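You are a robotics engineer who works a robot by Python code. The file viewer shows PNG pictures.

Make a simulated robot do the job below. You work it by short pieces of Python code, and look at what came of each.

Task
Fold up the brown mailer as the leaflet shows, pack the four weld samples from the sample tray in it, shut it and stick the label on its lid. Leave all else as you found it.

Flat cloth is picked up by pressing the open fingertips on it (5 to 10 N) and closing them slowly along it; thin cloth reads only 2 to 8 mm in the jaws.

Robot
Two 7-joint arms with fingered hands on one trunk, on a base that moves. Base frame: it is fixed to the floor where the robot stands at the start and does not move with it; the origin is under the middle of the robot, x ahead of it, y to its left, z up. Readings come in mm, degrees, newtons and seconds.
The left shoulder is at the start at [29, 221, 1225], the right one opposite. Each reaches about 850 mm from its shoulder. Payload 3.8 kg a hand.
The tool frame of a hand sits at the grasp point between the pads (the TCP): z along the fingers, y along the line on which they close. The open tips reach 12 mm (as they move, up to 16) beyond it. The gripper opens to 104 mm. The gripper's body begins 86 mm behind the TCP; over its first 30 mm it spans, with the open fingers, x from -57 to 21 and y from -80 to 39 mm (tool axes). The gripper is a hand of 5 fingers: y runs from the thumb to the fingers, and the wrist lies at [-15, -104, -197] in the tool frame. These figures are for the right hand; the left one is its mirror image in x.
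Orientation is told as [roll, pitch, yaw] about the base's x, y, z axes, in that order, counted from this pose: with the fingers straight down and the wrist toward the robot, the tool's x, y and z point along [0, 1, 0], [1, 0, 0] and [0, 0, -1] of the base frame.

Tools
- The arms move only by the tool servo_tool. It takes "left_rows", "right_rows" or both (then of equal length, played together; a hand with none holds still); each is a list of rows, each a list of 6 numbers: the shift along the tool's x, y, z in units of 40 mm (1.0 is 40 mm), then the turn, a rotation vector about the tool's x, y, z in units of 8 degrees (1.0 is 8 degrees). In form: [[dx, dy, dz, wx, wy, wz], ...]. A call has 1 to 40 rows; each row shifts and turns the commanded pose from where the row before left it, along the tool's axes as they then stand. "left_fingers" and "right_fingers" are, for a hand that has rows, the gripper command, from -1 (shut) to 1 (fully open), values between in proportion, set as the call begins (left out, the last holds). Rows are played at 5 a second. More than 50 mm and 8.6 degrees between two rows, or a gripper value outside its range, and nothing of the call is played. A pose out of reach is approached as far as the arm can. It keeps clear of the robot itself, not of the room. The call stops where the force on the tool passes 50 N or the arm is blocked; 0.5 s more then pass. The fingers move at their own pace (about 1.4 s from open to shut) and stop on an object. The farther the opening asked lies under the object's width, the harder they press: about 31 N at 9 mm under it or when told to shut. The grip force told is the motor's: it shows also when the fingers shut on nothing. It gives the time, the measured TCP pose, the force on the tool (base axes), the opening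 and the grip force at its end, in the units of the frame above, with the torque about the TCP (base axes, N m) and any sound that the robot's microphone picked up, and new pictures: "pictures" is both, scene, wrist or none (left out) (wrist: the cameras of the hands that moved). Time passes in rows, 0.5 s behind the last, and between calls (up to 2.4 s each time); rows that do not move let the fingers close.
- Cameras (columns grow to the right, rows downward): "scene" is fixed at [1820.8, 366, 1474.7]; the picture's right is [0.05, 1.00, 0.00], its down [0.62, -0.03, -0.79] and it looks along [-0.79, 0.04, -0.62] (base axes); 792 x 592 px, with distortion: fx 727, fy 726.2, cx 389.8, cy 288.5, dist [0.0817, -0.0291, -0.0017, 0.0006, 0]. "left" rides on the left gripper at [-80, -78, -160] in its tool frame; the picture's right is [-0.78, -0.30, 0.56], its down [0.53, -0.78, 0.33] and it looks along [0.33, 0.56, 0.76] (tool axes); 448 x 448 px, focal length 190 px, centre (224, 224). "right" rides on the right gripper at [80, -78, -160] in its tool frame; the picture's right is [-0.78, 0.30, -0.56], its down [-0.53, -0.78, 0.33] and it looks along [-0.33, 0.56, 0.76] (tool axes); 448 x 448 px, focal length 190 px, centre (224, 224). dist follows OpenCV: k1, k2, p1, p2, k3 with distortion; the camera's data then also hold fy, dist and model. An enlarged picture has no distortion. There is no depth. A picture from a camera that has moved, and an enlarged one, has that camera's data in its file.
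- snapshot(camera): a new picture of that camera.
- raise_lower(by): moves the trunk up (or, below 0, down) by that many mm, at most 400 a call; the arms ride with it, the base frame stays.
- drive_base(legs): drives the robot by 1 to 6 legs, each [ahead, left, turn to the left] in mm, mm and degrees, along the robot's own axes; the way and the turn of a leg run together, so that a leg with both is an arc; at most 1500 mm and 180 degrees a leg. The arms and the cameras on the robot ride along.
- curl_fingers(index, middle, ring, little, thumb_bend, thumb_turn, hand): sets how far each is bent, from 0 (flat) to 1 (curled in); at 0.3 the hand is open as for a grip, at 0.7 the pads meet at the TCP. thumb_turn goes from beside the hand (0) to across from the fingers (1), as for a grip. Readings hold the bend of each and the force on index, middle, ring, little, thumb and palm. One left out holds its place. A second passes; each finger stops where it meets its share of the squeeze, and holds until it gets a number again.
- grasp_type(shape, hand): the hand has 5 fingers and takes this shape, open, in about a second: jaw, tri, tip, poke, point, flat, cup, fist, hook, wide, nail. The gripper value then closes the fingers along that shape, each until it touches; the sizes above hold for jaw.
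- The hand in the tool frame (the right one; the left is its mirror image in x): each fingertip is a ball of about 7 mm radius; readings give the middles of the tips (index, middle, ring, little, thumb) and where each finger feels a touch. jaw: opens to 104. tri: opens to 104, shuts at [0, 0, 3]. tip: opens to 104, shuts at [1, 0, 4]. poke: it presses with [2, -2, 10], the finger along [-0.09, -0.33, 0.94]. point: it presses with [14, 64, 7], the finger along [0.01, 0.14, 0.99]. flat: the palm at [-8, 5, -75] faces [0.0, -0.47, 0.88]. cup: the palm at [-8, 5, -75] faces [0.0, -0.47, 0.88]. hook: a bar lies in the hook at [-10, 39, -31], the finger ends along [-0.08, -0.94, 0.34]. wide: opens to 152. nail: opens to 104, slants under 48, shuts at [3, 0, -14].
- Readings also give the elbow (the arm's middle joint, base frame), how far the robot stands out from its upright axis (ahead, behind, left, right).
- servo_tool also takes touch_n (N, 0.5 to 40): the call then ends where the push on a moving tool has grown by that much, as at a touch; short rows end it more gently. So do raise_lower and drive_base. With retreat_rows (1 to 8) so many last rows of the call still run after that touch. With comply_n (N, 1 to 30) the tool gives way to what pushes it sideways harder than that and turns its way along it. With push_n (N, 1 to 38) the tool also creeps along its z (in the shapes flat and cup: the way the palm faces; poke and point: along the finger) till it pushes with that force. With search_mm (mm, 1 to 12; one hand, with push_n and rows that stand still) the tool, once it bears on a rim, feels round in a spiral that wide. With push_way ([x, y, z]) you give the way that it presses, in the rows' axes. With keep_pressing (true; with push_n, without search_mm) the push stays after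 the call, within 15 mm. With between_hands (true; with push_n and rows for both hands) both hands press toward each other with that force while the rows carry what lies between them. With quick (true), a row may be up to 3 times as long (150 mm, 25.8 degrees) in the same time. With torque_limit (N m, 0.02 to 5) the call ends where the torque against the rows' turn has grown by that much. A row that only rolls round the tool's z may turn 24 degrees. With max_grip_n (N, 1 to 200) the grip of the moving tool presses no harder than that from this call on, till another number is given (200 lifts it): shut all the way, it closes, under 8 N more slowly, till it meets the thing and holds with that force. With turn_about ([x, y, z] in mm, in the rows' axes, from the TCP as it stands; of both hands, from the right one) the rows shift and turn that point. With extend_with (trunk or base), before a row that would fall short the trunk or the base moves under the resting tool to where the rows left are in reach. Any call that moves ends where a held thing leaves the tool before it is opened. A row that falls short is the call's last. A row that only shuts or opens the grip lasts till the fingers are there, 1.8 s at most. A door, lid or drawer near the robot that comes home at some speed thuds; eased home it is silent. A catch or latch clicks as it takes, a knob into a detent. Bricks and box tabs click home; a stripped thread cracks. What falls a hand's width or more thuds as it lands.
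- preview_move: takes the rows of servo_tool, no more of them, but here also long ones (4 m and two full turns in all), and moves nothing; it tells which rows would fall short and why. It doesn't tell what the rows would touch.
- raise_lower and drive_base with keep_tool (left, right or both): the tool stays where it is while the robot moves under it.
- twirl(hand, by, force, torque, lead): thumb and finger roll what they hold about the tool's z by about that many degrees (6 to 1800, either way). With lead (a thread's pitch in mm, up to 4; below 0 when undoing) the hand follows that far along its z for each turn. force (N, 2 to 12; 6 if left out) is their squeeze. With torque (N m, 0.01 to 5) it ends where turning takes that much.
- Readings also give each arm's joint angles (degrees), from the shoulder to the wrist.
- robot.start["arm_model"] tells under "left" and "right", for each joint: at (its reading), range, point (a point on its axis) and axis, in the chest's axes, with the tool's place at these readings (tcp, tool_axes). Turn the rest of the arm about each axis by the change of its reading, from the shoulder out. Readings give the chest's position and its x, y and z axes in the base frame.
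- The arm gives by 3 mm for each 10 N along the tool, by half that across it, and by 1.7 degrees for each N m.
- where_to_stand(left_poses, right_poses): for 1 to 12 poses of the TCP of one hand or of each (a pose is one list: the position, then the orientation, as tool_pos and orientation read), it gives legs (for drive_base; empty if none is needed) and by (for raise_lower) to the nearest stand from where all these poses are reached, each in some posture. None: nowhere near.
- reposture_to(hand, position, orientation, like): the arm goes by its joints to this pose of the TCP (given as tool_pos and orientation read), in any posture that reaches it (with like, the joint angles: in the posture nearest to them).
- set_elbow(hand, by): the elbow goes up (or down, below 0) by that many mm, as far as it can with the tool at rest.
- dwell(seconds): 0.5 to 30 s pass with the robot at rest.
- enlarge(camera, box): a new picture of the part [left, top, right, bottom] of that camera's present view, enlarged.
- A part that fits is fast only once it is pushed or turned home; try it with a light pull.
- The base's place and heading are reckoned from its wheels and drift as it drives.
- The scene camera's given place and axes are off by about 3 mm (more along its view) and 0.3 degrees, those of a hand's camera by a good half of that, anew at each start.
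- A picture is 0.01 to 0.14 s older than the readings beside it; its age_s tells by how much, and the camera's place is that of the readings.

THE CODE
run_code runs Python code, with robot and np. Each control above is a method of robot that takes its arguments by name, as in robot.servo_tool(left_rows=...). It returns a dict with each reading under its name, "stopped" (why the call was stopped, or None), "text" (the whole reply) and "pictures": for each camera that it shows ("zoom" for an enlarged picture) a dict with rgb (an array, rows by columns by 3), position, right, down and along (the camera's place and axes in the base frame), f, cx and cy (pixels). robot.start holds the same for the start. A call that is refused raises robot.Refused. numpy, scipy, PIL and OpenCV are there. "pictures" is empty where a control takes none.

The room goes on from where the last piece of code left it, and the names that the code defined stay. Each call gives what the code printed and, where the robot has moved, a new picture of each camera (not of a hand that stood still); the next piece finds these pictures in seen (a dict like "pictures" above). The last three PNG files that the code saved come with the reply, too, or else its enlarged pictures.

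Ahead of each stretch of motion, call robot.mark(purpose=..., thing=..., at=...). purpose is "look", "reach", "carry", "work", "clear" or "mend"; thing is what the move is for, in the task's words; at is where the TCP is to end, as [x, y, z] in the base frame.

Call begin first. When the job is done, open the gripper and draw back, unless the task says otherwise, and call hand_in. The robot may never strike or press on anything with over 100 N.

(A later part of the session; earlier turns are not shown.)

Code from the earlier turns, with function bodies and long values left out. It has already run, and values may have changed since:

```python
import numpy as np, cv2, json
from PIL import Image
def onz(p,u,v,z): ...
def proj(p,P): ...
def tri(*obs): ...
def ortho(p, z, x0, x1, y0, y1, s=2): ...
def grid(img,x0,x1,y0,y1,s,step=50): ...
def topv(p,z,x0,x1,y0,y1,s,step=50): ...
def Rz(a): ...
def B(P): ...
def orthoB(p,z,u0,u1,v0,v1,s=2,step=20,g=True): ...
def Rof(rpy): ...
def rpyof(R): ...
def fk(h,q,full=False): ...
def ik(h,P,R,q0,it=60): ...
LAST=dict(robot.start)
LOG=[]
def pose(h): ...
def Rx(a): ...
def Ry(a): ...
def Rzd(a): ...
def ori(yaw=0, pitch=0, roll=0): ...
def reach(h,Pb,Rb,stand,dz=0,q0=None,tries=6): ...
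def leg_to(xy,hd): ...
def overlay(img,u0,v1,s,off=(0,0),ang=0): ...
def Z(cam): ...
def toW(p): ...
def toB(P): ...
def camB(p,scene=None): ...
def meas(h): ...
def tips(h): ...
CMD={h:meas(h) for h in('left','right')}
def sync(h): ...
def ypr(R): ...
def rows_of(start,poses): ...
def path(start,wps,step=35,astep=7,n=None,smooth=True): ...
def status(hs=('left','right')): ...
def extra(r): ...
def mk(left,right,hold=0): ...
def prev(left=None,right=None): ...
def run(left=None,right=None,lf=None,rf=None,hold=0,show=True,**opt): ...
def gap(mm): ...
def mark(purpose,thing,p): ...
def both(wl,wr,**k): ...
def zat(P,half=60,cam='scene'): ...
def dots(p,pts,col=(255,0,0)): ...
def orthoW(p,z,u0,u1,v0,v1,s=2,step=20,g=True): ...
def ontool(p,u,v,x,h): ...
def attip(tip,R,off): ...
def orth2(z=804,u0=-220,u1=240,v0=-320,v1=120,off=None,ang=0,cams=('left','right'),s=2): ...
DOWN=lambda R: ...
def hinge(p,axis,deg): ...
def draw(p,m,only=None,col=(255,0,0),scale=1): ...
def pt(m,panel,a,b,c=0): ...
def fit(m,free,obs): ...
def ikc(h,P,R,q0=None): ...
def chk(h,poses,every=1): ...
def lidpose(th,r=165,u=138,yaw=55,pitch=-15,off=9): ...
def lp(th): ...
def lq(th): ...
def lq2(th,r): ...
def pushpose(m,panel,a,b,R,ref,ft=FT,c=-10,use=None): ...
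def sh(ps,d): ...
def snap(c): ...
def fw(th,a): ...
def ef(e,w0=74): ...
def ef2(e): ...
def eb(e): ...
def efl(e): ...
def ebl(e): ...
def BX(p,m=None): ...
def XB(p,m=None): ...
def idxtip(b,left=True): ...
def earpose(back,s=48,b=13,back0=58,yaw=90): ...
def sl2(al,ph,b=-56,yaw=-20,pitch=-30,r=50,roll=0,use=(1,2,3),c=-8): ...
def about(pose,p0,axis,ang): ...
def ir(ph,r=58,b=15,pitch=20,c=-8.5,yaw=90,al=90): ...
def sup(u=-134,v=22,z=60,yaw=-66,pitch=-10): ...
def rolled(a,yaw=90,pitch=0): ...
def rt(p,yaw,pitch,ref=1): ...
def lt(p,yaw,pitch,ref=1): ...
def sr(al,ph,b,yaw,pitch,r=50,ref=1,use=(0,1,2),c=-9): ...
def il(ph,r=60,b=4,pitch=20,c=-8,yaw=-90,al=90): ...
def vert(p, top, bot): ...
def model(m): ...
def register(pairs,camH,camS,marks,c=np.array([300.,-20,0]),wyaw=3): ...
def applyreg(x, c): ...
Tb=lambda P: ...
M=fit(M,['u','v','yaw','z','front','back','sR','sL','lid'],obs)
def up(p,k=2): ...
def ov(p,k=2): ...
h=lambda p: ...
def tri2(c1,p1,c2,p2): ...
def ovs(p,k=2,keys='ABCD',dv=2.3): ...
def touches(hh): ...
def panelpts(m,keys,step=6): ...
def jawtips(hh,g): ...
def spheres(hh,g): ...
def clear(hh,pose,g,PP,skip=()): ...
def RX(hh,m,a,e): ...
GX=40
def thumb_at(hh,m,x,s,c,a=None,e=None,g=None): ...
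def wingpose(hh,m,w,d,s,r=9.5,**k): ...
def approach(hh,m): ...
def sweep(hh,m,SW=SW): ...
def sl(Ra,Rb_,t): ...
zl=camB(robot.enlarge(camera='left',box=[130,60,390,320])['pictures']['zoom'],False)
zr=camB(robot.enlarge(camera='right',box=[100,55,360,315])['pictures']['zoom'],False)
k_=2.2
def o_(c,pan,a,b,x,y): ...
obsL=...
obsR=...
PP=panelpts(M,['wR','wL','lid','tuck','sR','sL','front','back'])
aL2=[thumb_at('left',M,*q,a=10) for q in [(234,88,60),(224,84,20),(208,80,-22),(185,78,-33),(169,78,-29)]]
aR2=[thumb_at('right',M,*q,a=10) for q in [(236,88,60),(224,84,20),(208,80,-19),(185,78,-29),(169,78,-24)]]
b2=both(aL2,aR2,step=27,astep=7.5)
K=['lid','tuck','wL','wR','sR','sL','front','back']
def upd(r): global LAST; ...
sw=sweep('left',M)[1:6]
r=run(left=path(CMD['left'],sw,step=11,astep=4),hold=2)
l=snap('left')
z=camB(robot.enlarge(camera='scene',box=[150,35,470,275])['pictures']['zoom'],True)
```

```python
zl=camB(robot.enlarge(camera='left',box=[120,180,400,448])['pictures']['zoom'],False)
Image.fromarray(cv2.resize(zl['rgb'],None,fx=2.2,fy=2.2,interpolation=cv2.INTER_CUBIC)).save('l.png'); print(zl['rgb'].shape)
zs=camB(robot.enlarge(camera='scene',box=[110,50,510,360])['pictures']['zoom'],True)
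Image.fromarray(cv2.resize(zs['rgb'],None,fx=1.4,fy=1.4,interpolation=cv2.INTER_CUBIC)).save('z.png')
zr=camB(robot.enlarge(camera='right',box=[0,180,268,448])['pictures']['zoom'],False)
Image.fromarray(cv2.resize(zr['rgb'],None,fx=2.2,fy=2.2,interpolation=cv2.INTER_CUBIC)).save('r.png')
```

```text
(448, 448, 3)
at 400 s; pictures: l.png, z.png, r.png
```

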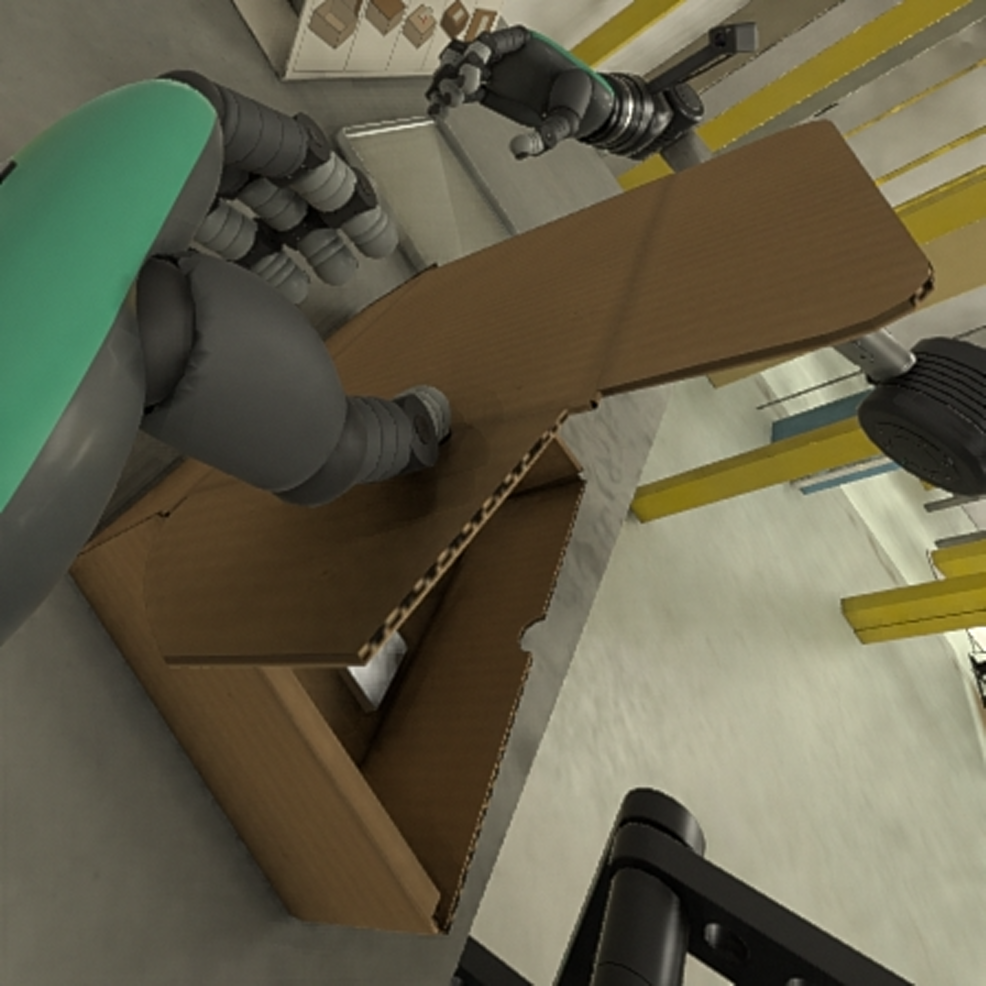

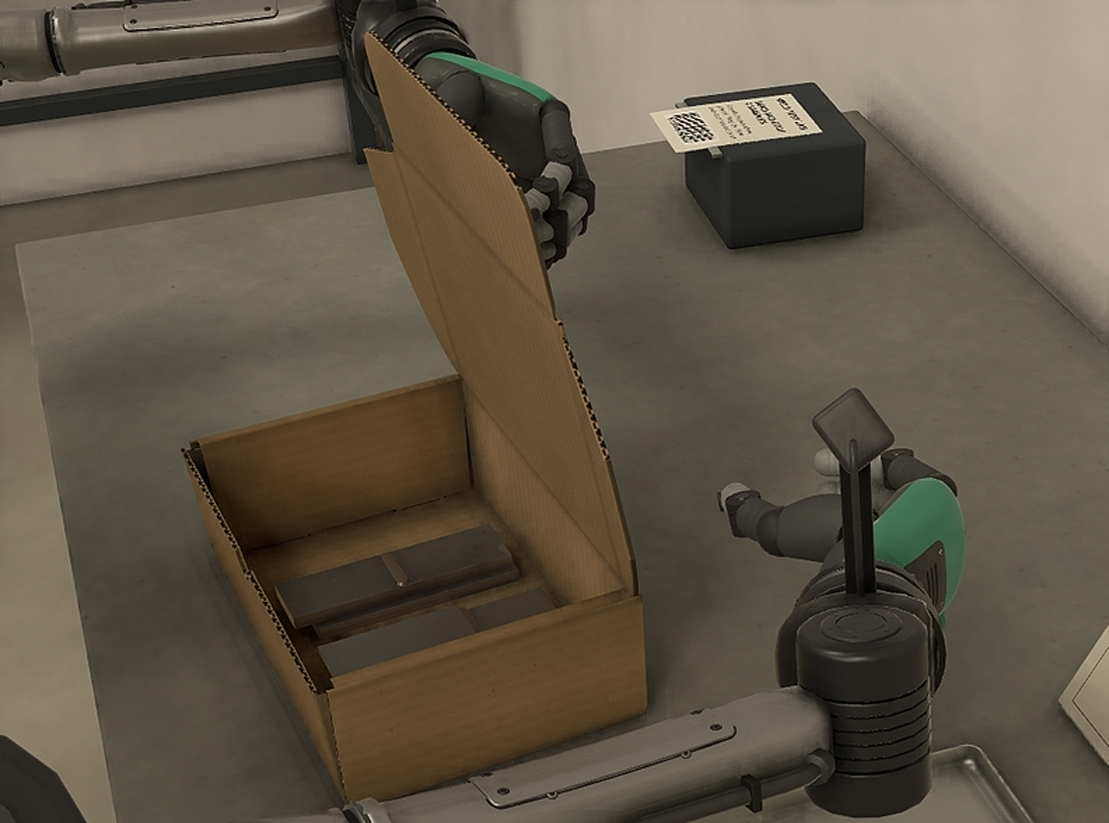

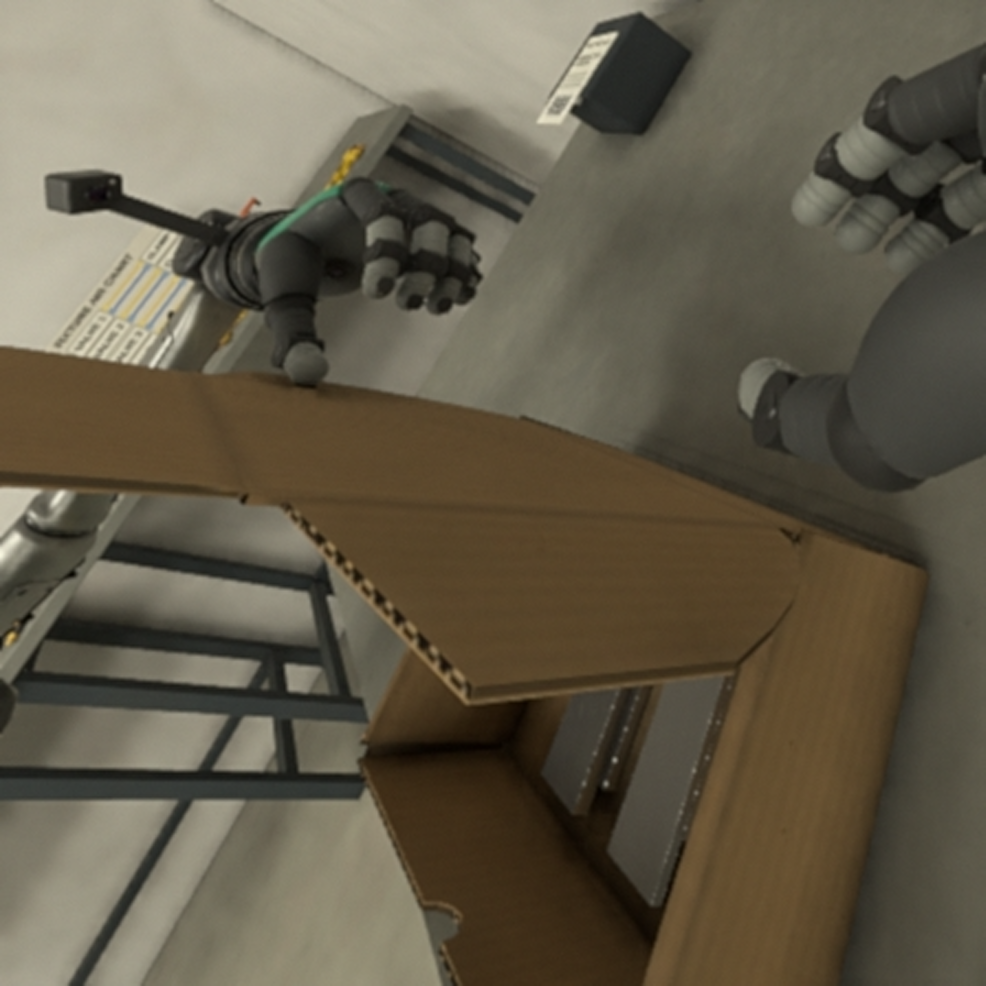

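```python
def O(c,k): return lambda pan,a,b,x,y:(c,pan,a,b,(x+.5)/k-.5,(y+.5)/k-.5)
s_,l_,r_=O(zs,1.4),O(zl,2.2),O(zr,2.2)
oS=[s_('front',-121.5,-159,183,452),s_('front',121.5,-159,318,692),s_('base',124,-81,347,800),s_('base',124,81,648,710),s_('lid',114,318,557,320),s_('lid',-114,318,393,149),s_('wL',-181.5,287,364,149),s_('wR',181.5,287,605,460),s_('wR',181.5,229,633,558),s_('lid',114,160,628,594),s_('lid',-114,160,462,378)]
oL=[l_('lid',-114,318,596,403),l_('wL',-181.5,287,362,660),l_('wL',-181.5,229,168,661),l_('base',-124,-81,291,913),l_('base',-124,81,72,568),l_('front',-121.5,-159,445,931),l_('front',121.5,-159,582,482),l_('lid',-114,161,163,513)]
oR=[r_('lid',114,318,245,498),r_('wR',181.5,287,470,695),r_('wR',181.5,229,738,668),r_('base',124,81,926,569),r_('front',-121.5,-159,362,760),r_('lid',114,161,797,537)]
Mn=fit(M,['u','v','yaw','front','back','lid','wL','wR'],oS+oL+oR)
Ms=fit(Mn,['u','v','yaw','front','back','lid','wL','wR'],oS)
Ml=fit(Mn,['u','v','z','back','lid','wL'],oL)
Tl=np.linalg.inv(model(Mn)[1]['lid']); print('thumb in lid',(Tl@np.r_[tips('left')[4],1]).round(1),(Tl@np.r_[touches('left')[4],1]).round(1))
```

```text
{'u': 127.8, 'v': -48.7, 'yaw': 6.5, 'front': 84.2, 'back': 90.9, 'lid': 9.1, 'wL': 2.4, 'wR': 11.7} res mm [  0.7  -6.3  -1.2  -4.5   4.8   0.8  -0.9  -3.6   2.8  -0.5   1.2  -8.2
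   1.3  -4.    2.   -3.7   0.7  -3.4   1.4 -11.    4.5  -2.4   4.   -0.1
   8.5  -3.6   6.1  -3.7   3.5  -4.1   1.3  -4.7   5.3  -1.3   4.7  -0.2
  16.5 -11.1  -1.3   2.9  -4.1  -0.4  -9.4  -3.1  -3.8   2.3  -4.9  -2.3
 -19.1  -8.4]
{'u': 133.2, 'v': -50.6, 'yaw': 6.4, 'front': 84.7, 'back': 93.1, 'lid': 6.2, 'wL': 2.0, 'wR': 10.4} res mm [ 0.5 -3.3 -1.5 -0.3  3.6  5.5 -1.1  0.8  0.5  3.6 -1.  -5.3 -0.6 -1.4
  1.2  0.5 -0.7  1.3 -2.2 -5.7  1.3  1.4]
{'u': 124.9, 'v': -48.4, 'z': 800.9, 'back': 91.8, 'lid': 7.3, 'wL': 2.3} res mm [-2.8  1.4 -1.5  0.6 -1.8  1.4 -0.9 -0.7 -3.4 -2.3  0.5  2.7  2.4  1.3
 12.4 -6.9]
thumb in lid [-119.6  273.7   -8.9    1. ] [-115.5  275.4   -1.     1. ]
at 400 s; pictures: none, as the robot has not moved
```

```python
Mn=fit(M,['u','v','yaw','front','back','lid','wL','wR'],oS[:-2]+oL[:-1]+oR[:-1])
Mn2=fit(M,['u','v','z','yaw','front','back','lid','wL','wR','rx','ry'],oS[:-2]+oL[:-1]+oR[:-1])
Image.fromarray(draw(zs,Mn,only=K,scale=1.4)).save('z.png');Image.fromarray(draw(zl,Mn,only=K,scale=2.2)).save('l.png');Image.fromarray(draw(zr,Mn,only=K,scale=2.2)).save('r.png')
```

```text
{'u': 127.3, 'v': -49.2, 'yaw': 6.5, 'front': 84.5, 'back': 86.6, 'lid': 15.2, 'wL': 4.2, 'wR': 14.0} res mm [ 0.7 -6.6 -1.3 -5.   4.1  0.5 -1.6 -3.9  3.1  0.3  1.4 -7.3  0.6 -2.6
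  0.  -1.9  1.  -2.8  1.2  0.8  6.1 -0.1  2.4 -4.8  3.3 -2.7  0.9 -3.7
  4.9 -0.3  4.6  0.   3.8  2.  -0.6  3.9 -7.1 -7.1 -4.9  2.7 -5.1 -2.9]
{'u': 127.9, 'v': -49.4, 'z': 799.8, 'yaw': 6.6, 'front': 84.7, 'back': 90.2, 'lid': 9.1, 'wL': 2.0, 'wR': 12.1, 'rx': 0.5, 'ry': -0.2} res mm [ 0.6 -2.2 -1.2 -1.1  4.8  4.1 -1.4 -1.8  2.5  1.2  0.8 -5.5  1.3 -1.3
  1.2 -2.2 -0.2 -1.8 -1.3  3.8  1.4 -0.   1.6 -1.   0.7 -3.6  0.2 -2.8
  1.1 -0.3  2.6  1.   6.1  3.6  1.   0.3 -7.1 -1.5 -2.1  4.   1.1 -0.5]
at 400 s; pictures: z.png, l.png, r.png
```

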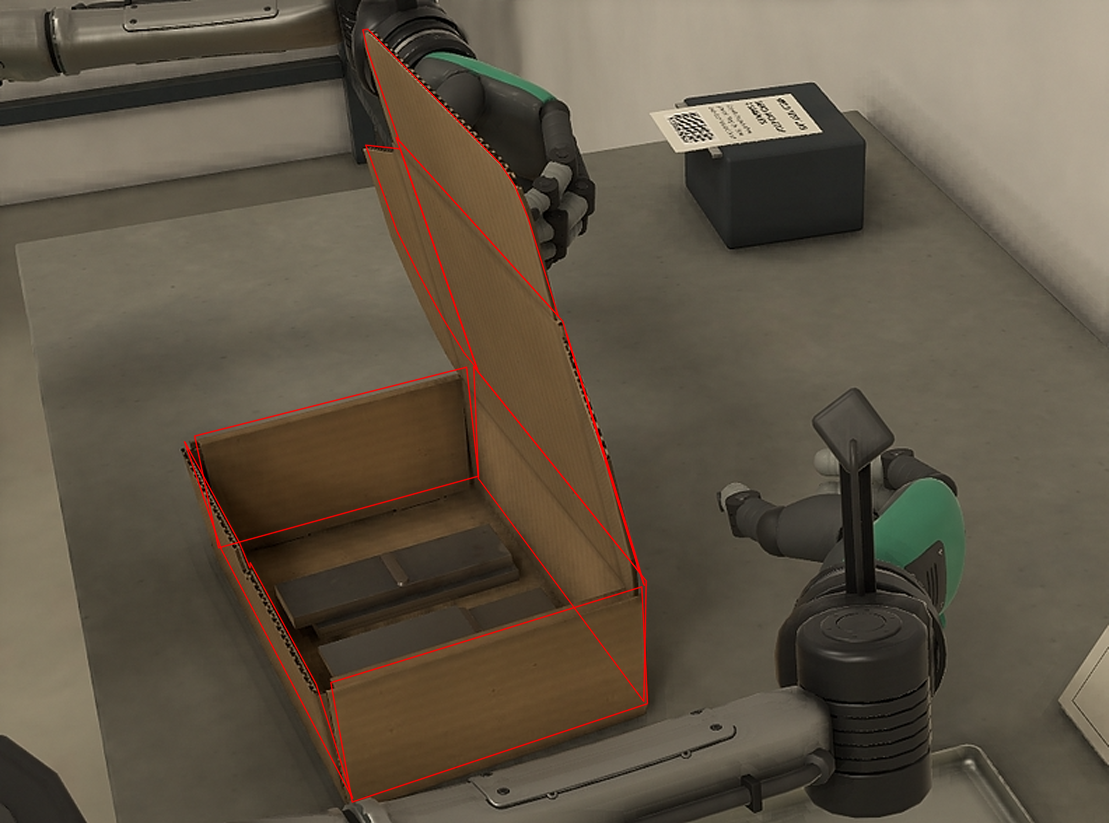

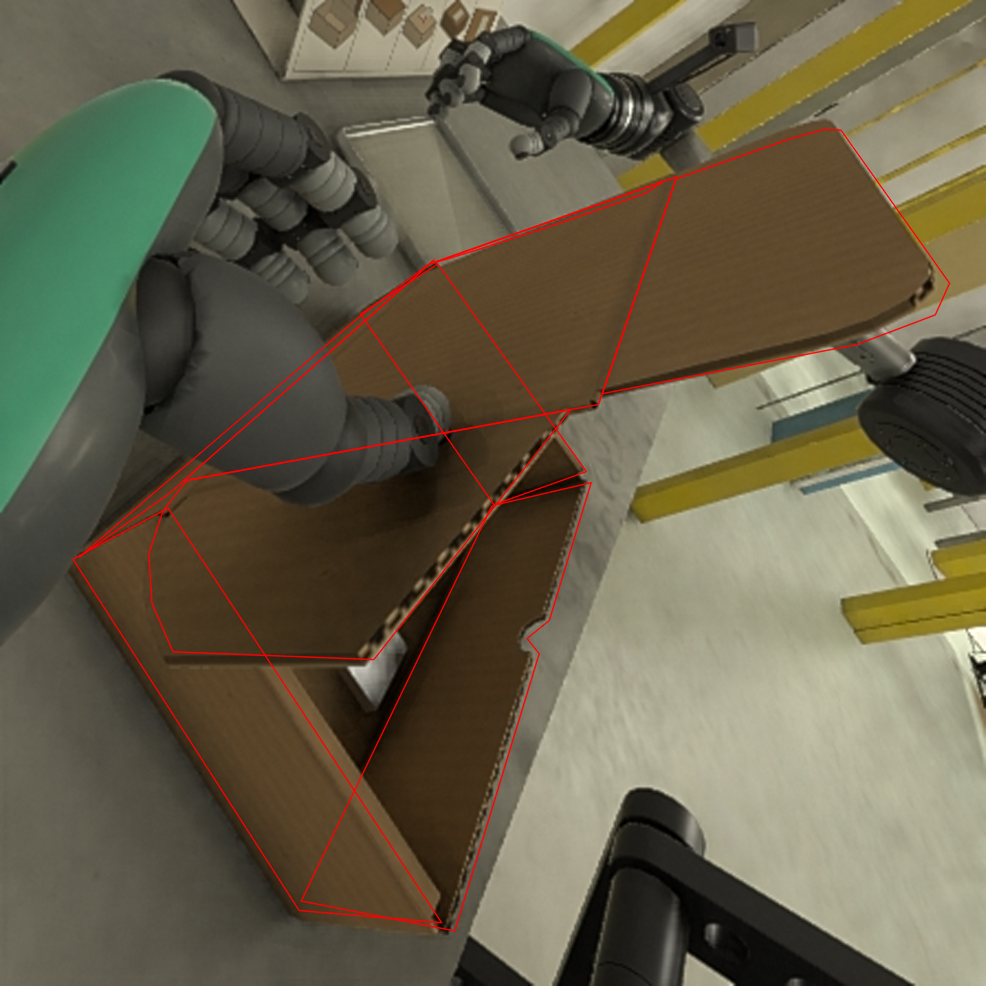

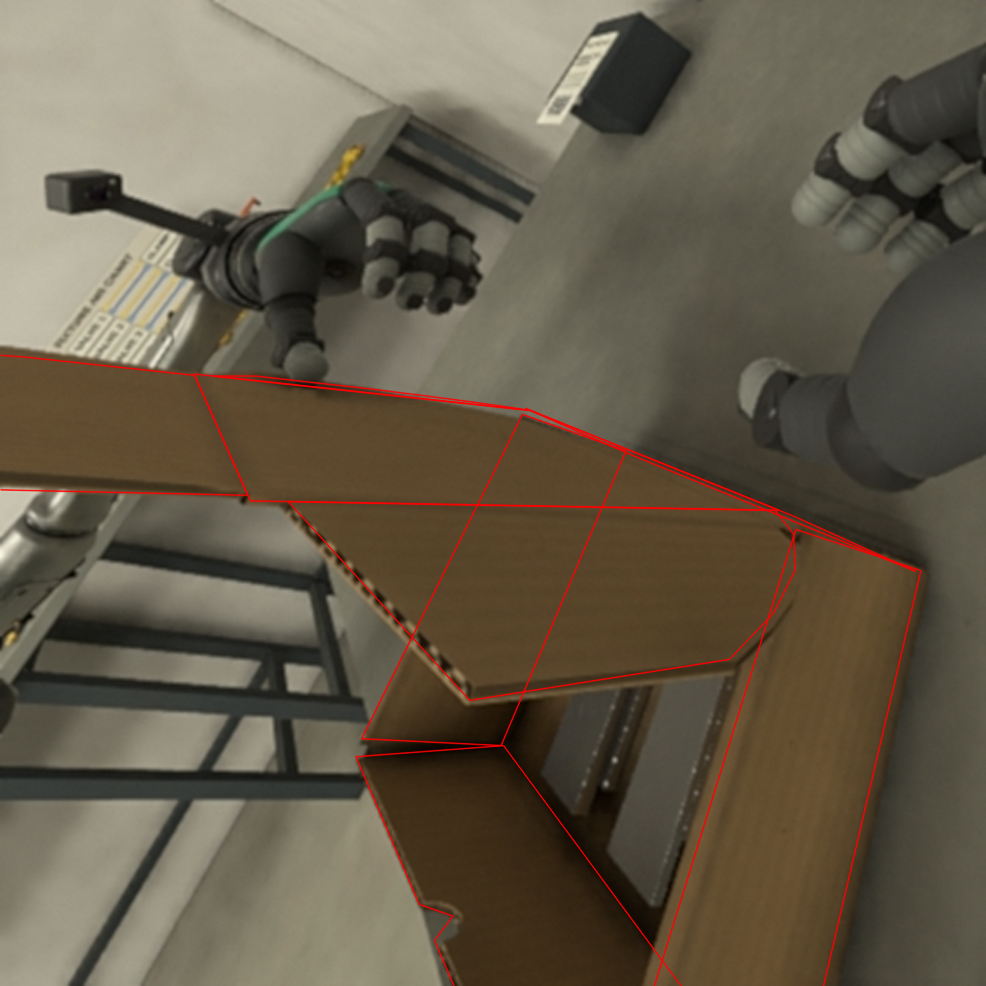

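```python
for i,l in enumerate(LOG[:116]):
    if 'left_finger forces' not in l: continue
    a,b=l['left_finger forces'],l['right_finger forces']
    if max(a+b)>0.4:
        print(i,l['t'],'L',l['left_shape'],np.round(l['left_tool_pos']).astype(int).tolist(),round(sum(a),1),np.round(l.get('left_mean force',l['left_ft_force']),1).tolist(),'| R',l['right_shape'],np.round(l['right_tool_pos']).astype(int).tolist(),round(sum(b),1),np.round(l.get('right_mean force',l['right_ft_force']),1).tolist())
zz=zat(pt(Mn,'lid',120,163),22,'right'); Image.fromarray(cv2.resize(zz['rgb'],None,fx=1.5,fy=1.5)).save('r.png')
zz=zat(pt(Mn,'lid',-120,163),22,'left'); Image.fromarray(cv2.resize(zz['rgb'],None,fx=1.5,fy=1.5)).save('l.png')
zz=zat(pt(Mn,'lid',120,163),30,'scene'); Image.fromarray(zz['rgb']).save('z.png')
```

```text
70, 201, 816] 8.5 [-0.3, -0.9, 7.1] | R nail [927, 82, 799] 0.9 [0.0, -0.4, 0.4]
7 22.1 L jaw [771, 201, 816] 7.4 [-1.2, -1.7, 6.9] | R nail [925, 91, 798] 2.2 [0.3, -0.6, 0.3]
8 24.6 L jaw [770, 202, 815] 6.9 [-1.1, 1.5, 6.5] | R nail [922, 100, 812] 0.0 [-0.3, 0.4, -0.3]
9 26.4 L jaw [806, 95, 816] 9.8 [1.0, -3.4, 9.7] | R nail [956, -6, 811] 0.3 [-0.5, 0.7, -0.4]
11 30.9 L jaw [780, 200, 815] 1.3 [-0.2, -0.1, 1.2] | R nail [982, -13, 793] 0.3 [1.1, 0.2, 0.1]
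12 33.7 L jaw [810, 110, 814] 5.9 [-0.1, 2.2, 6.3] | R nail [982, -14, 793] 0.0 [-0.4, 0.1, 0.0]
15 38.1 L wide [792, 195, 797] 0.8 [-0.3, -0.1, 0.7] | R nail [982, -14, 792] 0.3 [-0.5, 0.3, 0.2]
16 39.9 L wide [791, 195, 796] 6.0 [-1.1, -1.1, 5.5] | R nail [982, -14, 792] 0.2 [-0.0, -0.1, 0.0]
17 40.9 L fingers [791, 196, 794] 4.9 [-0.9, -0.7, 5.2] | R nail [982, -14, 792] 0.2 [-0.2, 0.0, -0.2]
18 42.5 L fingers [800, 168, 795] 4.9 [-0.2, 2.2, 5.2] | R nail [982, -14, 792] 0.2 [0.3, 0.2, -0.2]
19 43.4 L fingers [800, 167, 795] 5.6 [-0.5, 0.9, 5.5] | R flat [982, -13, 792] 0.1 [-0.1, 0.2, -0.6]
22 50.6 L wide [604, 113, 816] 1.1 [0.2, 0.6, 1.0] | R flat [1060, 203, 785] 2.0 [-0.8, 1.0, 1.6]
23 53.7 L wide [646, -18, 819] 1.4 [0.3, 0.0, 1.2] | R flat [1104, 72, 787] 2.2 [-0.8, -0.1, 2.5]
26 59.9 L wide [852, -6, 821] 3.6 [-0.3, -0.4, 2.6] | R fingers [1096, 280, 788] 0.2 [0.2, -0.4, -0.1]
27 61.3 L wide [852, -6, 818] 3.7 [-0.1, -2.6, 3.5] | R fingers [1096, 280, 788] 0.1 [0.4, -0.1, 1.6]
28 63.0 L wide [851, -6, 818] 2.9 [0.6, -1.3, 1.3] | R fingers [1013, 281, 770] 0.6 [0.4, 0.0, -1.0]
29 64.5 L wide [850, -2, 820] 5.0 [-0.9, -0.3, 5.5] | R fingers [1014, 282, 768] 2.1 [0.9, 0.5, -1.7]
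30 65.6 L wide [850, -1, 817] 9.7 [-1.2, -0.0, 7.4] | R fingers [1014, 282, 769] 2.0 [0.2, 0.3, -2.0]
31 69.1 L wide [849, -1, 816] 12.2 [-3.0, -0.8, 12.3] | R fingers [1000, 228, 892] 1.8 [0.2, 1.5, -0.9]
32 71.6 L wide [850, -2, 815] 11.8 [-2.2, -1.9, 11.7] | R fingers [1031, 128, 903] 1.4 [-0.2, 1.0, 0.2]
33 73.3 L wide [850, -2, 815] 12.4 [-1.3, -1.7, 12.4] | R fingers [1006, 207, 902] 0.9 [-0.5, 1.1, -0.4]
34 74.7 L wide [850, -2, 814] 11.2 [-2.0, -1.5, 11.8] | R fingers [995, 242, 885] 0.6 [-0.2, 0.8, 0.0]
35 76.7 L wide [850, -2, 815] 12.4 [-2.0, -1.5, 12.1] | R fingers [986, 266, 860] 0.5 [0.2, 0.4, -0.3]
37 80.6 L wide [635, -40, 813] 16.4 [-0.4, 0.0, 16.5] | R fingers [988, 267, 859] 0.4 [0.1, 0.3, -0.3]
38 81.9 L wide [632, -38, 813] 15.1 [0.7, 0.1, 14.9] | R fingers [988, 267, 859] 0.7 [0.1, 0.8, -0.4]
39 85.7 L wide [632, -38, 813] 15.2 [0.6, 2.0, 15.0] | R fingers [1053, 56, 859] 1.0 [-0.2, 0.4, 1.2]
40 88.6 L wide [632, -38, 813] 16.6 [0.0, 2.8, 16.8] | R fingers [1038, 88, 775] 22.3 [0.9, 3.2, 22.5]
41 89.7 L wide [632, -37, 814] 16.8 [-0.4, 1.5, 16.2] | R fingers [1037, 98, 789] 3.6 [-0.6, 2.0, 3.4]
42 91.3 L wide [632, -38, 814] 15.6 [0.6, 2.3, 15.5] | R fingers [1016, 160, 816] 0.7 [0.1, 0.6, 0.2]
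43 96.3 L wide [632, -38, 814] 15.9 [0.5, 2.1, 15.8] | R fingers [1016, 160, 815] 0.6 [-0.0, 0.6, 0.0]
44 101.3 L wide [632, -38, 814] 15.9 [0.4, 2.1, 15.8] | R fingers [1016, 160, 815] 0.7 [-0.1, 0.5, 0.1]
50 114.5 L wide [829, 12, 814] 16.1 [-0.3, -3.4, 17.6] | R flat [1086, -212, 735] 0.1 [0.1, 0.0, 0.3]
51 118.8 L wide [831, 16, 813] 15.2 [1.9, 3.5, 14.4] | R flat [1006, -116, 826] 3.7 [1.5, -2.9, 1.2]
52 121.5 L wide [830, 13, 814] 15.8 [0.3, 2.4, 15.8] | R flat [945, -112, 812] 3.5 [1.3, -2.8, 1.4]
53 122.8 L wide [830, 13, 813] 15.5 [-0.2, 3.3, 15.9] | R flat [943, -108, 811] 3.7 [0.9, -2.3, 1.8]
54 126.8 L wide [830, 13, 813] 15.9 [-0.6, 1.0, 16.5] | R flat [1140, -117, 830] 0.2 [-0.6, 0.0, -0.4]
55 131.5 L wide [830, 13, 813] 16.9 [0.4, 0.4, 16.6] | R flat [1070, 36, 856] 0.9 [0.3, 0.6, 0.5]
56 133.0 L wide [830, 13, 813] 16.4 [0.1, 0.8, 16.2] | R flat [1065, 31, 844] 0.9 [0.4, 0.7, 0.5]
57 135.1 L wide [830, 13, 813] 16.4 [1.2, 1.3, 16.0] | R flat [1193, 99, 848] 0.6 [-0.6, 0.2, -0.2]
58 137.2 L wide [829, 14, 813] 16.8 [-1.1, -1.9, 17.0] | R flat [1177, 137, 848] 0.1 [0.4, 1.1, -0.2]
59 139.3 L wide [828, 13, 812] 16.8 [-2.8, -1.8, 16.2] | R flat [1106, 186, 803] 0.5 [-0.1, 1.4, -0.5]
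60 144.6 L wide [829, 13, 814] 15.9 [-0.4, -0.6, 16.2] | R flat [1019, 46, 846] 1.0 [0.7, -0.4, 0.5]
65 155.5 L flat [744, -263, 798] 0.3 [-0.1, 0.0, 0.2] | R jaw [912, 48, 813] 15.7 [0.4, -1.7, 17.3]
66 161.3 L flat [729, -89, 834] 0.6 [-0.6, 0.3, 0.2] | R jaw [913, 48, 813] 15.3 [1.7, -2.4, 14.9]
67 164.8 L flat [586, 4, 801] 0.4 [-0.2, -0.5, -0.3] | R jaw [914, 48, 813] 16.2 [3.4, -1.9, 15.5]
68 169.9 L flat [748, -48, 842] 0.9 [-0.7, -0.4, 0.3] | R jaw [914, 48, 813] 16.1 [2.5, -1.5, 15.9]
69 174.8 L flat [654, -264, 722] 0.1 [-0.5, 0.5, -0.7] | R jaw [912, 48, 814] 15.3 [1.3, -1.1, 15.3]
70 179.0 L flat [688, -86, 889] 1.2 [-2.1, -0.6, 0.3] | R jaw [912, 49, 813] 16.2 [1.0, 0.1, 15.6]
71 180.3 L fingers [688, -86, 889] 1.0 [-0.8, -0.4, -0.1] | R jaw [912, 49, 814] 16.8 [1.1, 0.0, 16.4]
72 182.8 L fingers [714, -174, 841] 0.3 [-0.2, 0.7, -0.2] | R jaw [912, 49, 814] 16.5 [1.5, 0.0, 16.8]
75 187.9 L fingers [715, -173, 840] 0.4 [-0.0, 0.3, -0.2] | R jaw [971, 111, 839] 41.9 [-0.3, -0.0, 0.1]
76 191.0 L fingers [786, -151, 858] 0.7 [-0.6, -0.2, -0.4] | R jaw [974, 98, 823] 35.6 [0.9, 0.5, 0.7]
77 192.6 L fingers [786, -152, 860] 0.9 [-0.3, -0.2, 0.1] | R jaw [974, 99, 819] 55.3 [1.0, -0.2, 13.6]
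78 194.4 L fingers [847, -136, 839] 2.9 [-1.7, -1.6, 0.8] | R jaw [974, 99, 819] 51.1 [-0.4, 2.4, 12.8]
79 195.7 L fingers [847, -136, 839] 2.6 [-0.7, -1.8, 1.7] | R jaw [974, 99, 819] 53.8 [-0.3, 1.2, 13.2]
80 197.5 L fingers [869, -131, 815] 10.7 [1.1, -5.2, 7.8] | R jaw [975, 96, 816] 50.4 [2.2, -0.8, 13.3]
81 201.8 L fingers [868, -127, 812] 6.2 [0.5, -1.9, 5.6] | R jaw [929, 44, 909] 0.1 [0.1, 0.9, -0.9]
82 202.7 L fingers [868, -127, 812] 5.8 [0.1, -1.7, 4.3] | R flat [929, 44, 910] 0.4 [0.6, -0.2, -0.6]
83 206.7 L fingers [673, -62, 831] 0.2 [0.2, 0.1, 0.4] | R flat [933, 46, 893] 1.9 [-0.4, -1.0, 1.1]
84 209.2 L fingers [674, -63, 837] 7.7 [-7.1, -3.1, 1.9] | R flat [887, 30, 824] 12.0 [9.3, 2.7, 6.8]
85 211.1 L fingers [677, -62, 836] 12.0 [-11.5, -4.4, 2.9] | R flat [874, 24, 807] 13.0 [13.0, 5.4, 1.7]
86 212.4 L fingers [679, -61, 837] 18.5 [-17.6, -7.7, 6.2] | R flat [872, 24, 807] 22.9 [21.0, 8.2, 6.1]
89 218.4 L flat [792, -20, 852] 10.1 [-1.9, -0.6, 6.0] | R flat [1158, 77, 860] 0.1 [-0.2, 0.0, -0.1]
90 220.5 L flat [795, -18, 850] 13.3 [-1.9, -2.2, 13.7] | R flat [1106, 53, 855] 0.4 [-0.3, 0.6, 0.3]
91 224.2 L flat [797, -18, 849] 11.9 [0.3, 0.0, 11.9] | R flat [1219, -28, 730] 0.0 [0.0, 0.2, 0.2]
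92 227.7 L flat [795, -16, 851] 12.9 [-0.5, 3.6, 12.4] | R flat [1103, 46, 888] 0.2 [0.0, 0.1, 0.7]
93 231.0 L flat [794, -18, 851] 14.0 [-3.6, -0.1, 13.4] | R flat [1011, 90, 830] 1.1 [0.6, 0.6, -0.2]
94 234.0 L flat [794, -18, 850] 13.8 [-3.7, -1.2, 13.6] | R flat [1129, 86, 905] 0.3 [-0.2, 0.8, -0.3]
95 238.9 L flat [795, -18, 850] 13.3 [-0.6, 0.1, 13.5] | R flat [1088, 58, 874] 1.1 [0.7, -0.2, 0.6]
96 240.8 L flat [796, -18, 850] 13.0 [-0.1, 1.1, 12.1] | R flat [1063, 67, 877] 3.8 [-0.7, 1.2, 3.2]
97 242.1 L flat [829, -11, 927] 0.3 [0.1, 0.6, 0.1] | R flat [1063, 68, 877] 3.0 [-1.0, 0.2, 3.1]
98 244.9 L flat [839, -8, 890] 2.0 [-1.6, -1.6, 1.2] | R flat [1100, 102, 821] 0.3 [0.1, -0.1, -0.2]
99 247.8 L flat [891, 15, 805] 13.5 [-11.9, -5.1, 2.9] | R flat [1097, 102, 821] 14.6 [13.0, 5.9, 0.4]
100 248.7 L flat [892, 17, 806] 24.6 [-22.3, -10.0, 1.8] | R flat [1097, 101, 821] 22.6 [19.9, 9.6, 1.0]
101 255.7 L flat [940, 182, 804] 30.9 [-23.2, -16.0, 2.2] | R flat [1146, 271, 823] 26.1 [22.5, 14.6, 3.1]
106 263.1 L jaw [849, 81, 818] 6.0 [0.1, 0.1, 0.4] | R flat [1246, 226, 932] 0.3 [-0.1, 0.2, 0.0]
107 264.1 L jaw [848, 81, 818] 56.1 [-0.0, -0.3, -0.2] | R flat [1245, 226, 932] 0.1 [0.1, 0.0, 0.2]
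108 265.9 L jaw [847, 153, 818] 55.5 [-0.1, 0.7, 0.3] | R flat [1246, 226, 932] 0.2 [0.3, -0.3, -0.2]
111 271.2 L jaw [850, 159, 891] 24.9 [-0.5, -0.9, 12.3] | R flat [1246, 224, 932] 0.2 [-0.3, -0.2, -0.0]
at 400 s; pictures: r.png, l.png, z.png
```

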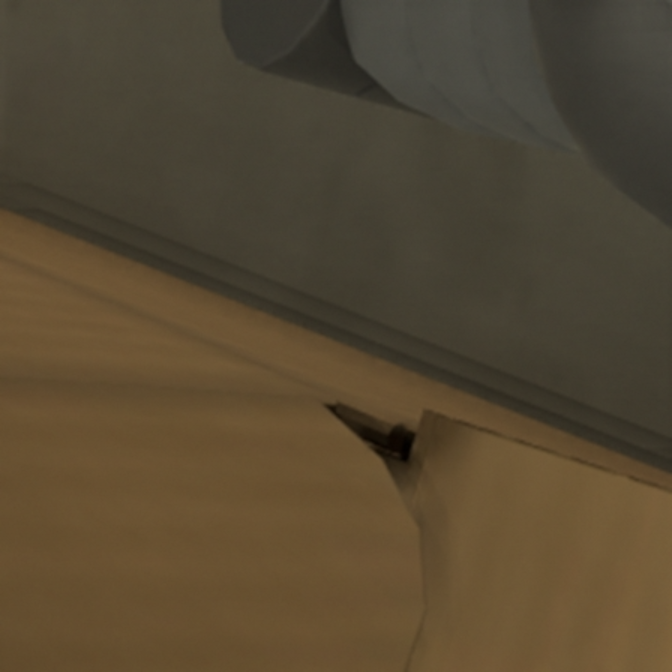

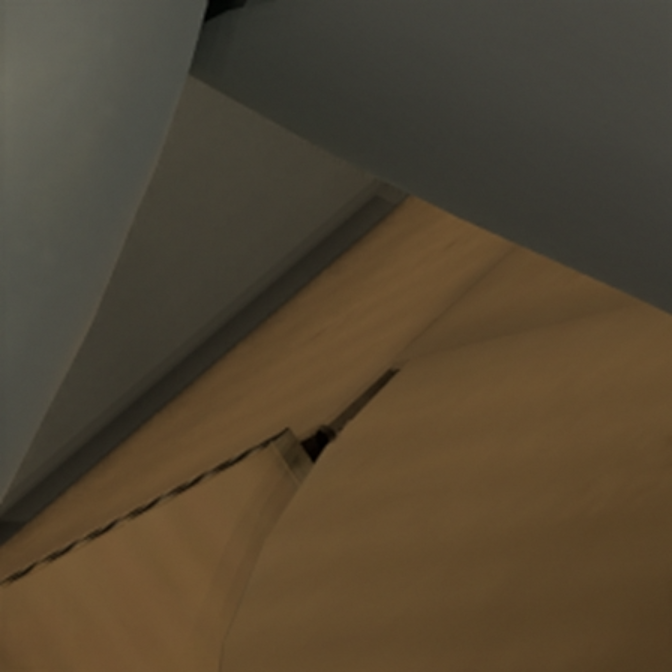

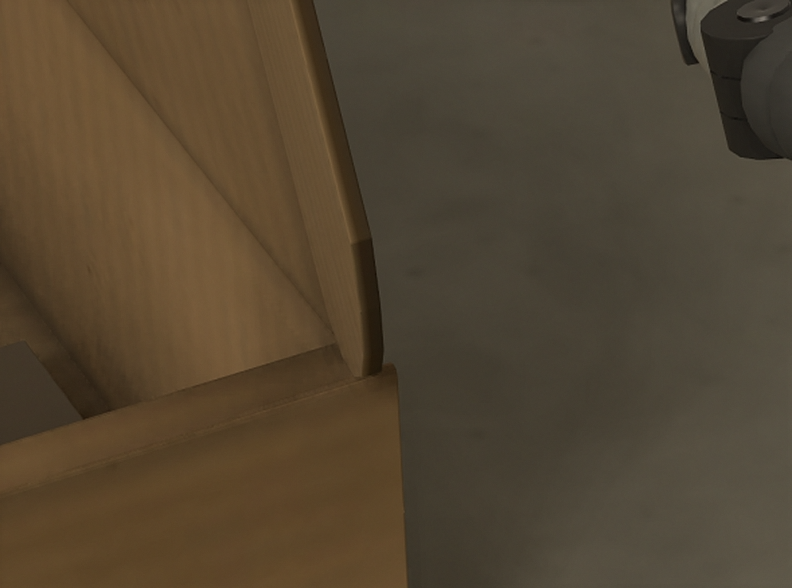

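```python
Mc={**Mn,'u':128.5,'v':-48.8,'back':93,'lid':6.5,'wL':3,'wR':12}
M={**Mc,'back':89,'lid':-3}
def tip_at(hh,m,i,x,s,c,a,e,g): return attip(pt(m,'lid',x,160+s,c),RX(hh,m,a,e),jawtips(hh,g)[i])
PPc=np.r_[panelpts(Mc,['wR','wL','lid','tuck','sR','sL','front','back']),panelpts(M,['wR','wL','lid','tuck'])]
GS=12
supR=tip_at('right',M,0,-42,108,9.0,-50,-4,GS)
wR_=[thumb_at('right',M,215,88,-15,a=10),thumb_at('right',M,232,100,55,a=5,e=12),tip_at('right',M,0,190,112,105,-8,8,GS),tip_at('right',M,0,70,112,105,-35,0,GS),tip_at('right',M,0,-25,109,62,-48,-4,GS),supR]
wL_=[thumb_at('left',M,150,100,-8,a=18),thumb_at('left',M,171,92,-26,a=10)]
b=both(wL_,wR_,step=30,astep=7); print(len(b['right']))
print([int(clear('right',p_,25,PPc)[0]) for p_ in b['right']]); prev(**b); chk('right',b['right'],3)
Tl=np.linalg.inv(model(M)[1]['lid']); L_=spheres('right',GS); print(np.round([(Tl@np.r_[supR[0]+supR[1]@q[:3],1])[:3]-[0,160,0] for q in L_]).tolist())
for th in (90,100,110): print(th,clear('right',supR,GS,panelpts({**M,'tuck':th,'wL':100},['tuck','wL','front','sR','sL'])))
```

```text
19
[37, 41, 40, 41, 37, 28, 34, 43, 42, 42, 49, 56, 57, 51, 41, 29, 16, -5, -10]
every row is in reach
left fingertips at the last pose, as now bent (base frame): [[746.0, 294.0, 973.0], [743.0, 292.0, 957.0], [735.0, 290.0, 942.0], [720.0, 287.0, 931.0], [758.0, 239.0, 972.0]]
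right fingertips at the last pose, as now bent (base frame): [[894.0, 271.0, 991.0], [894.0, 270.0, 974.0], [897.0, 269.0, 957.0], [908.0, 264.0, 942.0], [871.0, 221.0, 987.0]]
0 [314. 109. 963.] [ 41.  38. -30.  60. 124. -65.  -3.] 0.0 0.0 [ 526. -263. 1052.]
3 [352.  49. 983.] [ 21.  48. -17.  80. 128. -60.   1.] 0.1 0.0 [ 571. -339. 1045.]
6 [335. -39. 995.] [-16.  54.   5. 111. 130. -41.   4.] 0.0 0.0 [ 597. -455. 1057.]
9 [282. -64. 996.] [-30.  52.   3. 128. 127. -12.   4.] 0.1 0.0 [ 593. -501. 1063.]
12 [192. -69. 996.] [-17.  45. -30. 135. 124.  26.  -9.] 0.0 0.0 [ 558. -477. 1016.]
15 [110. -47. 991.] [ -9.  20. -43. 124. 113.  36. -18.] 0.0 0.0 [ 444. -470.  949.]
18 [ 70.  15. 985.] [  1.   7. -45. 109. 109.  39. -17.] 0.0 0.0 [ 377. -423.  935.]
[[-42.0, 108.0, 9.0], [-22.0, 107.0, 18.0], [-2.0, 105.0, 34.0], [23.0, 102.0, 69.0], [-44.0, 91.0, 8.0], [-23.0, 90.0, 16.0], [-4.0, 88.0, 33.0], [22.0, 85.0, 68.0], [-41.0, 75.0, 9.0], [-21.0, 74.0, 18.0], [-2.0, 72.0, 34.0], [22.0, 69.0, 67.0], [-32.0, 58.0, 16.0], [-12.0, 57.0, 25.0], [7.0, 55.0, 41.0], [21.0, 53.0, 66.0], [-64.0, 102.0, 27.0], [-62.0, 99.0, 51.0], [-56.0, 93.0, 95.0], [-29.0, 87.0, 124.0], [9.0, 89.0, 106.0], [7.0, 62.0, 105.0], [0.0, 75.0, 151.0], [-5.0, 73.0, 236.0], [-4.0, 170.0, 197.0]]
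90 (np.float64(30.0), 17)
100 (np.float64(30.0), 3)
110 (np.float64(18.0), 3)
at 400 s; pictures: scene
```

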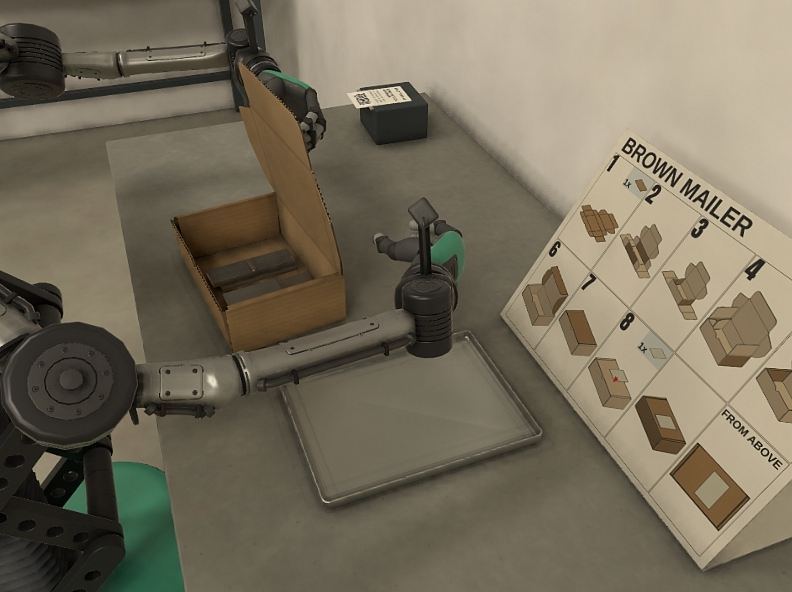

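```python
pr=path(CMD['right'],wR_,step=30,astep=7); pr=pr[:-1]+path(pr[-2],[supR],n=3)
pl=path(CMD['left'],wL_,n=8); pl=pl+[pl[-1]]*(len(pr)-len(pl))
mark('mend','mailer lid wings',supR[0])
r=run(left=pl,right=pr,rf=gap(GS))
print(touches('right'),touches('left'))
Image.fromarray(draw(snap('left'),M,only=K,scale=2)).save('l.png'); Image.fromarray(draw(snap('right'),M,only=K,scale=2)).save('r.png')
zs=camB(robot.enlarge(camera='scene',box=[110,35,530,350])['pictures']['zoom'],True); Image.fromarray(draw(zs,M,only=K,scale=1.4)).save('z.png')
```

```text
>> None | right_touch: [-, [-11.8, 32.0, -0.9], -, -, -] | left joints allow a turn about the tool's z of: [70.0, -130.0] | right joints allow a turn about the tool's z of: [50.0, -360.0]
left tcp [-55.   77.3 970.3] ypr [ -3.5   4.  -75.8] cmd-err [ 0.5  2.3 -0.4] F [-0.4 -0.7  0.1] gap 41.0 ff [0.0, 0.1, 0.1, 0.1, 0.0, 0.1] elbow [-282. -339. 1038.] q [ 25.  45. -23.  81. 121. -49.   5.]
    idx [-47.9 104.  973. ] mid [-51.3 103.5 956.6] ring [-59.7 104.1 942.4] thumb [-53.5  49.4 970.9]
right tcp [ 69.4  14.6 985.7] ypr [-43.5   2.5  90.6] cmd-err [-0.6 -0.   0.8] F [-0.8 -0.7  0.9] gap 12.3 ff [0.0, 0.8, 0.0, 0.0, 0.0, 0.0] elbow [ 398. -397.  938.] q [  6.  12. -50. 109. 113.  45. -14.]
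    idx [ 76.1  26.  991.5] mid [ 74.5  26.  974.7] ring [ 77.8  24.  957.6] thumb [ 57.5   6.9 987. ]
[None, array([ 91.6,  36.9, 972.5]), None, None, None] [None, None, None, None, None]
at 404 s; pictures: scene, right, left, l.png, r.png, z.png
```

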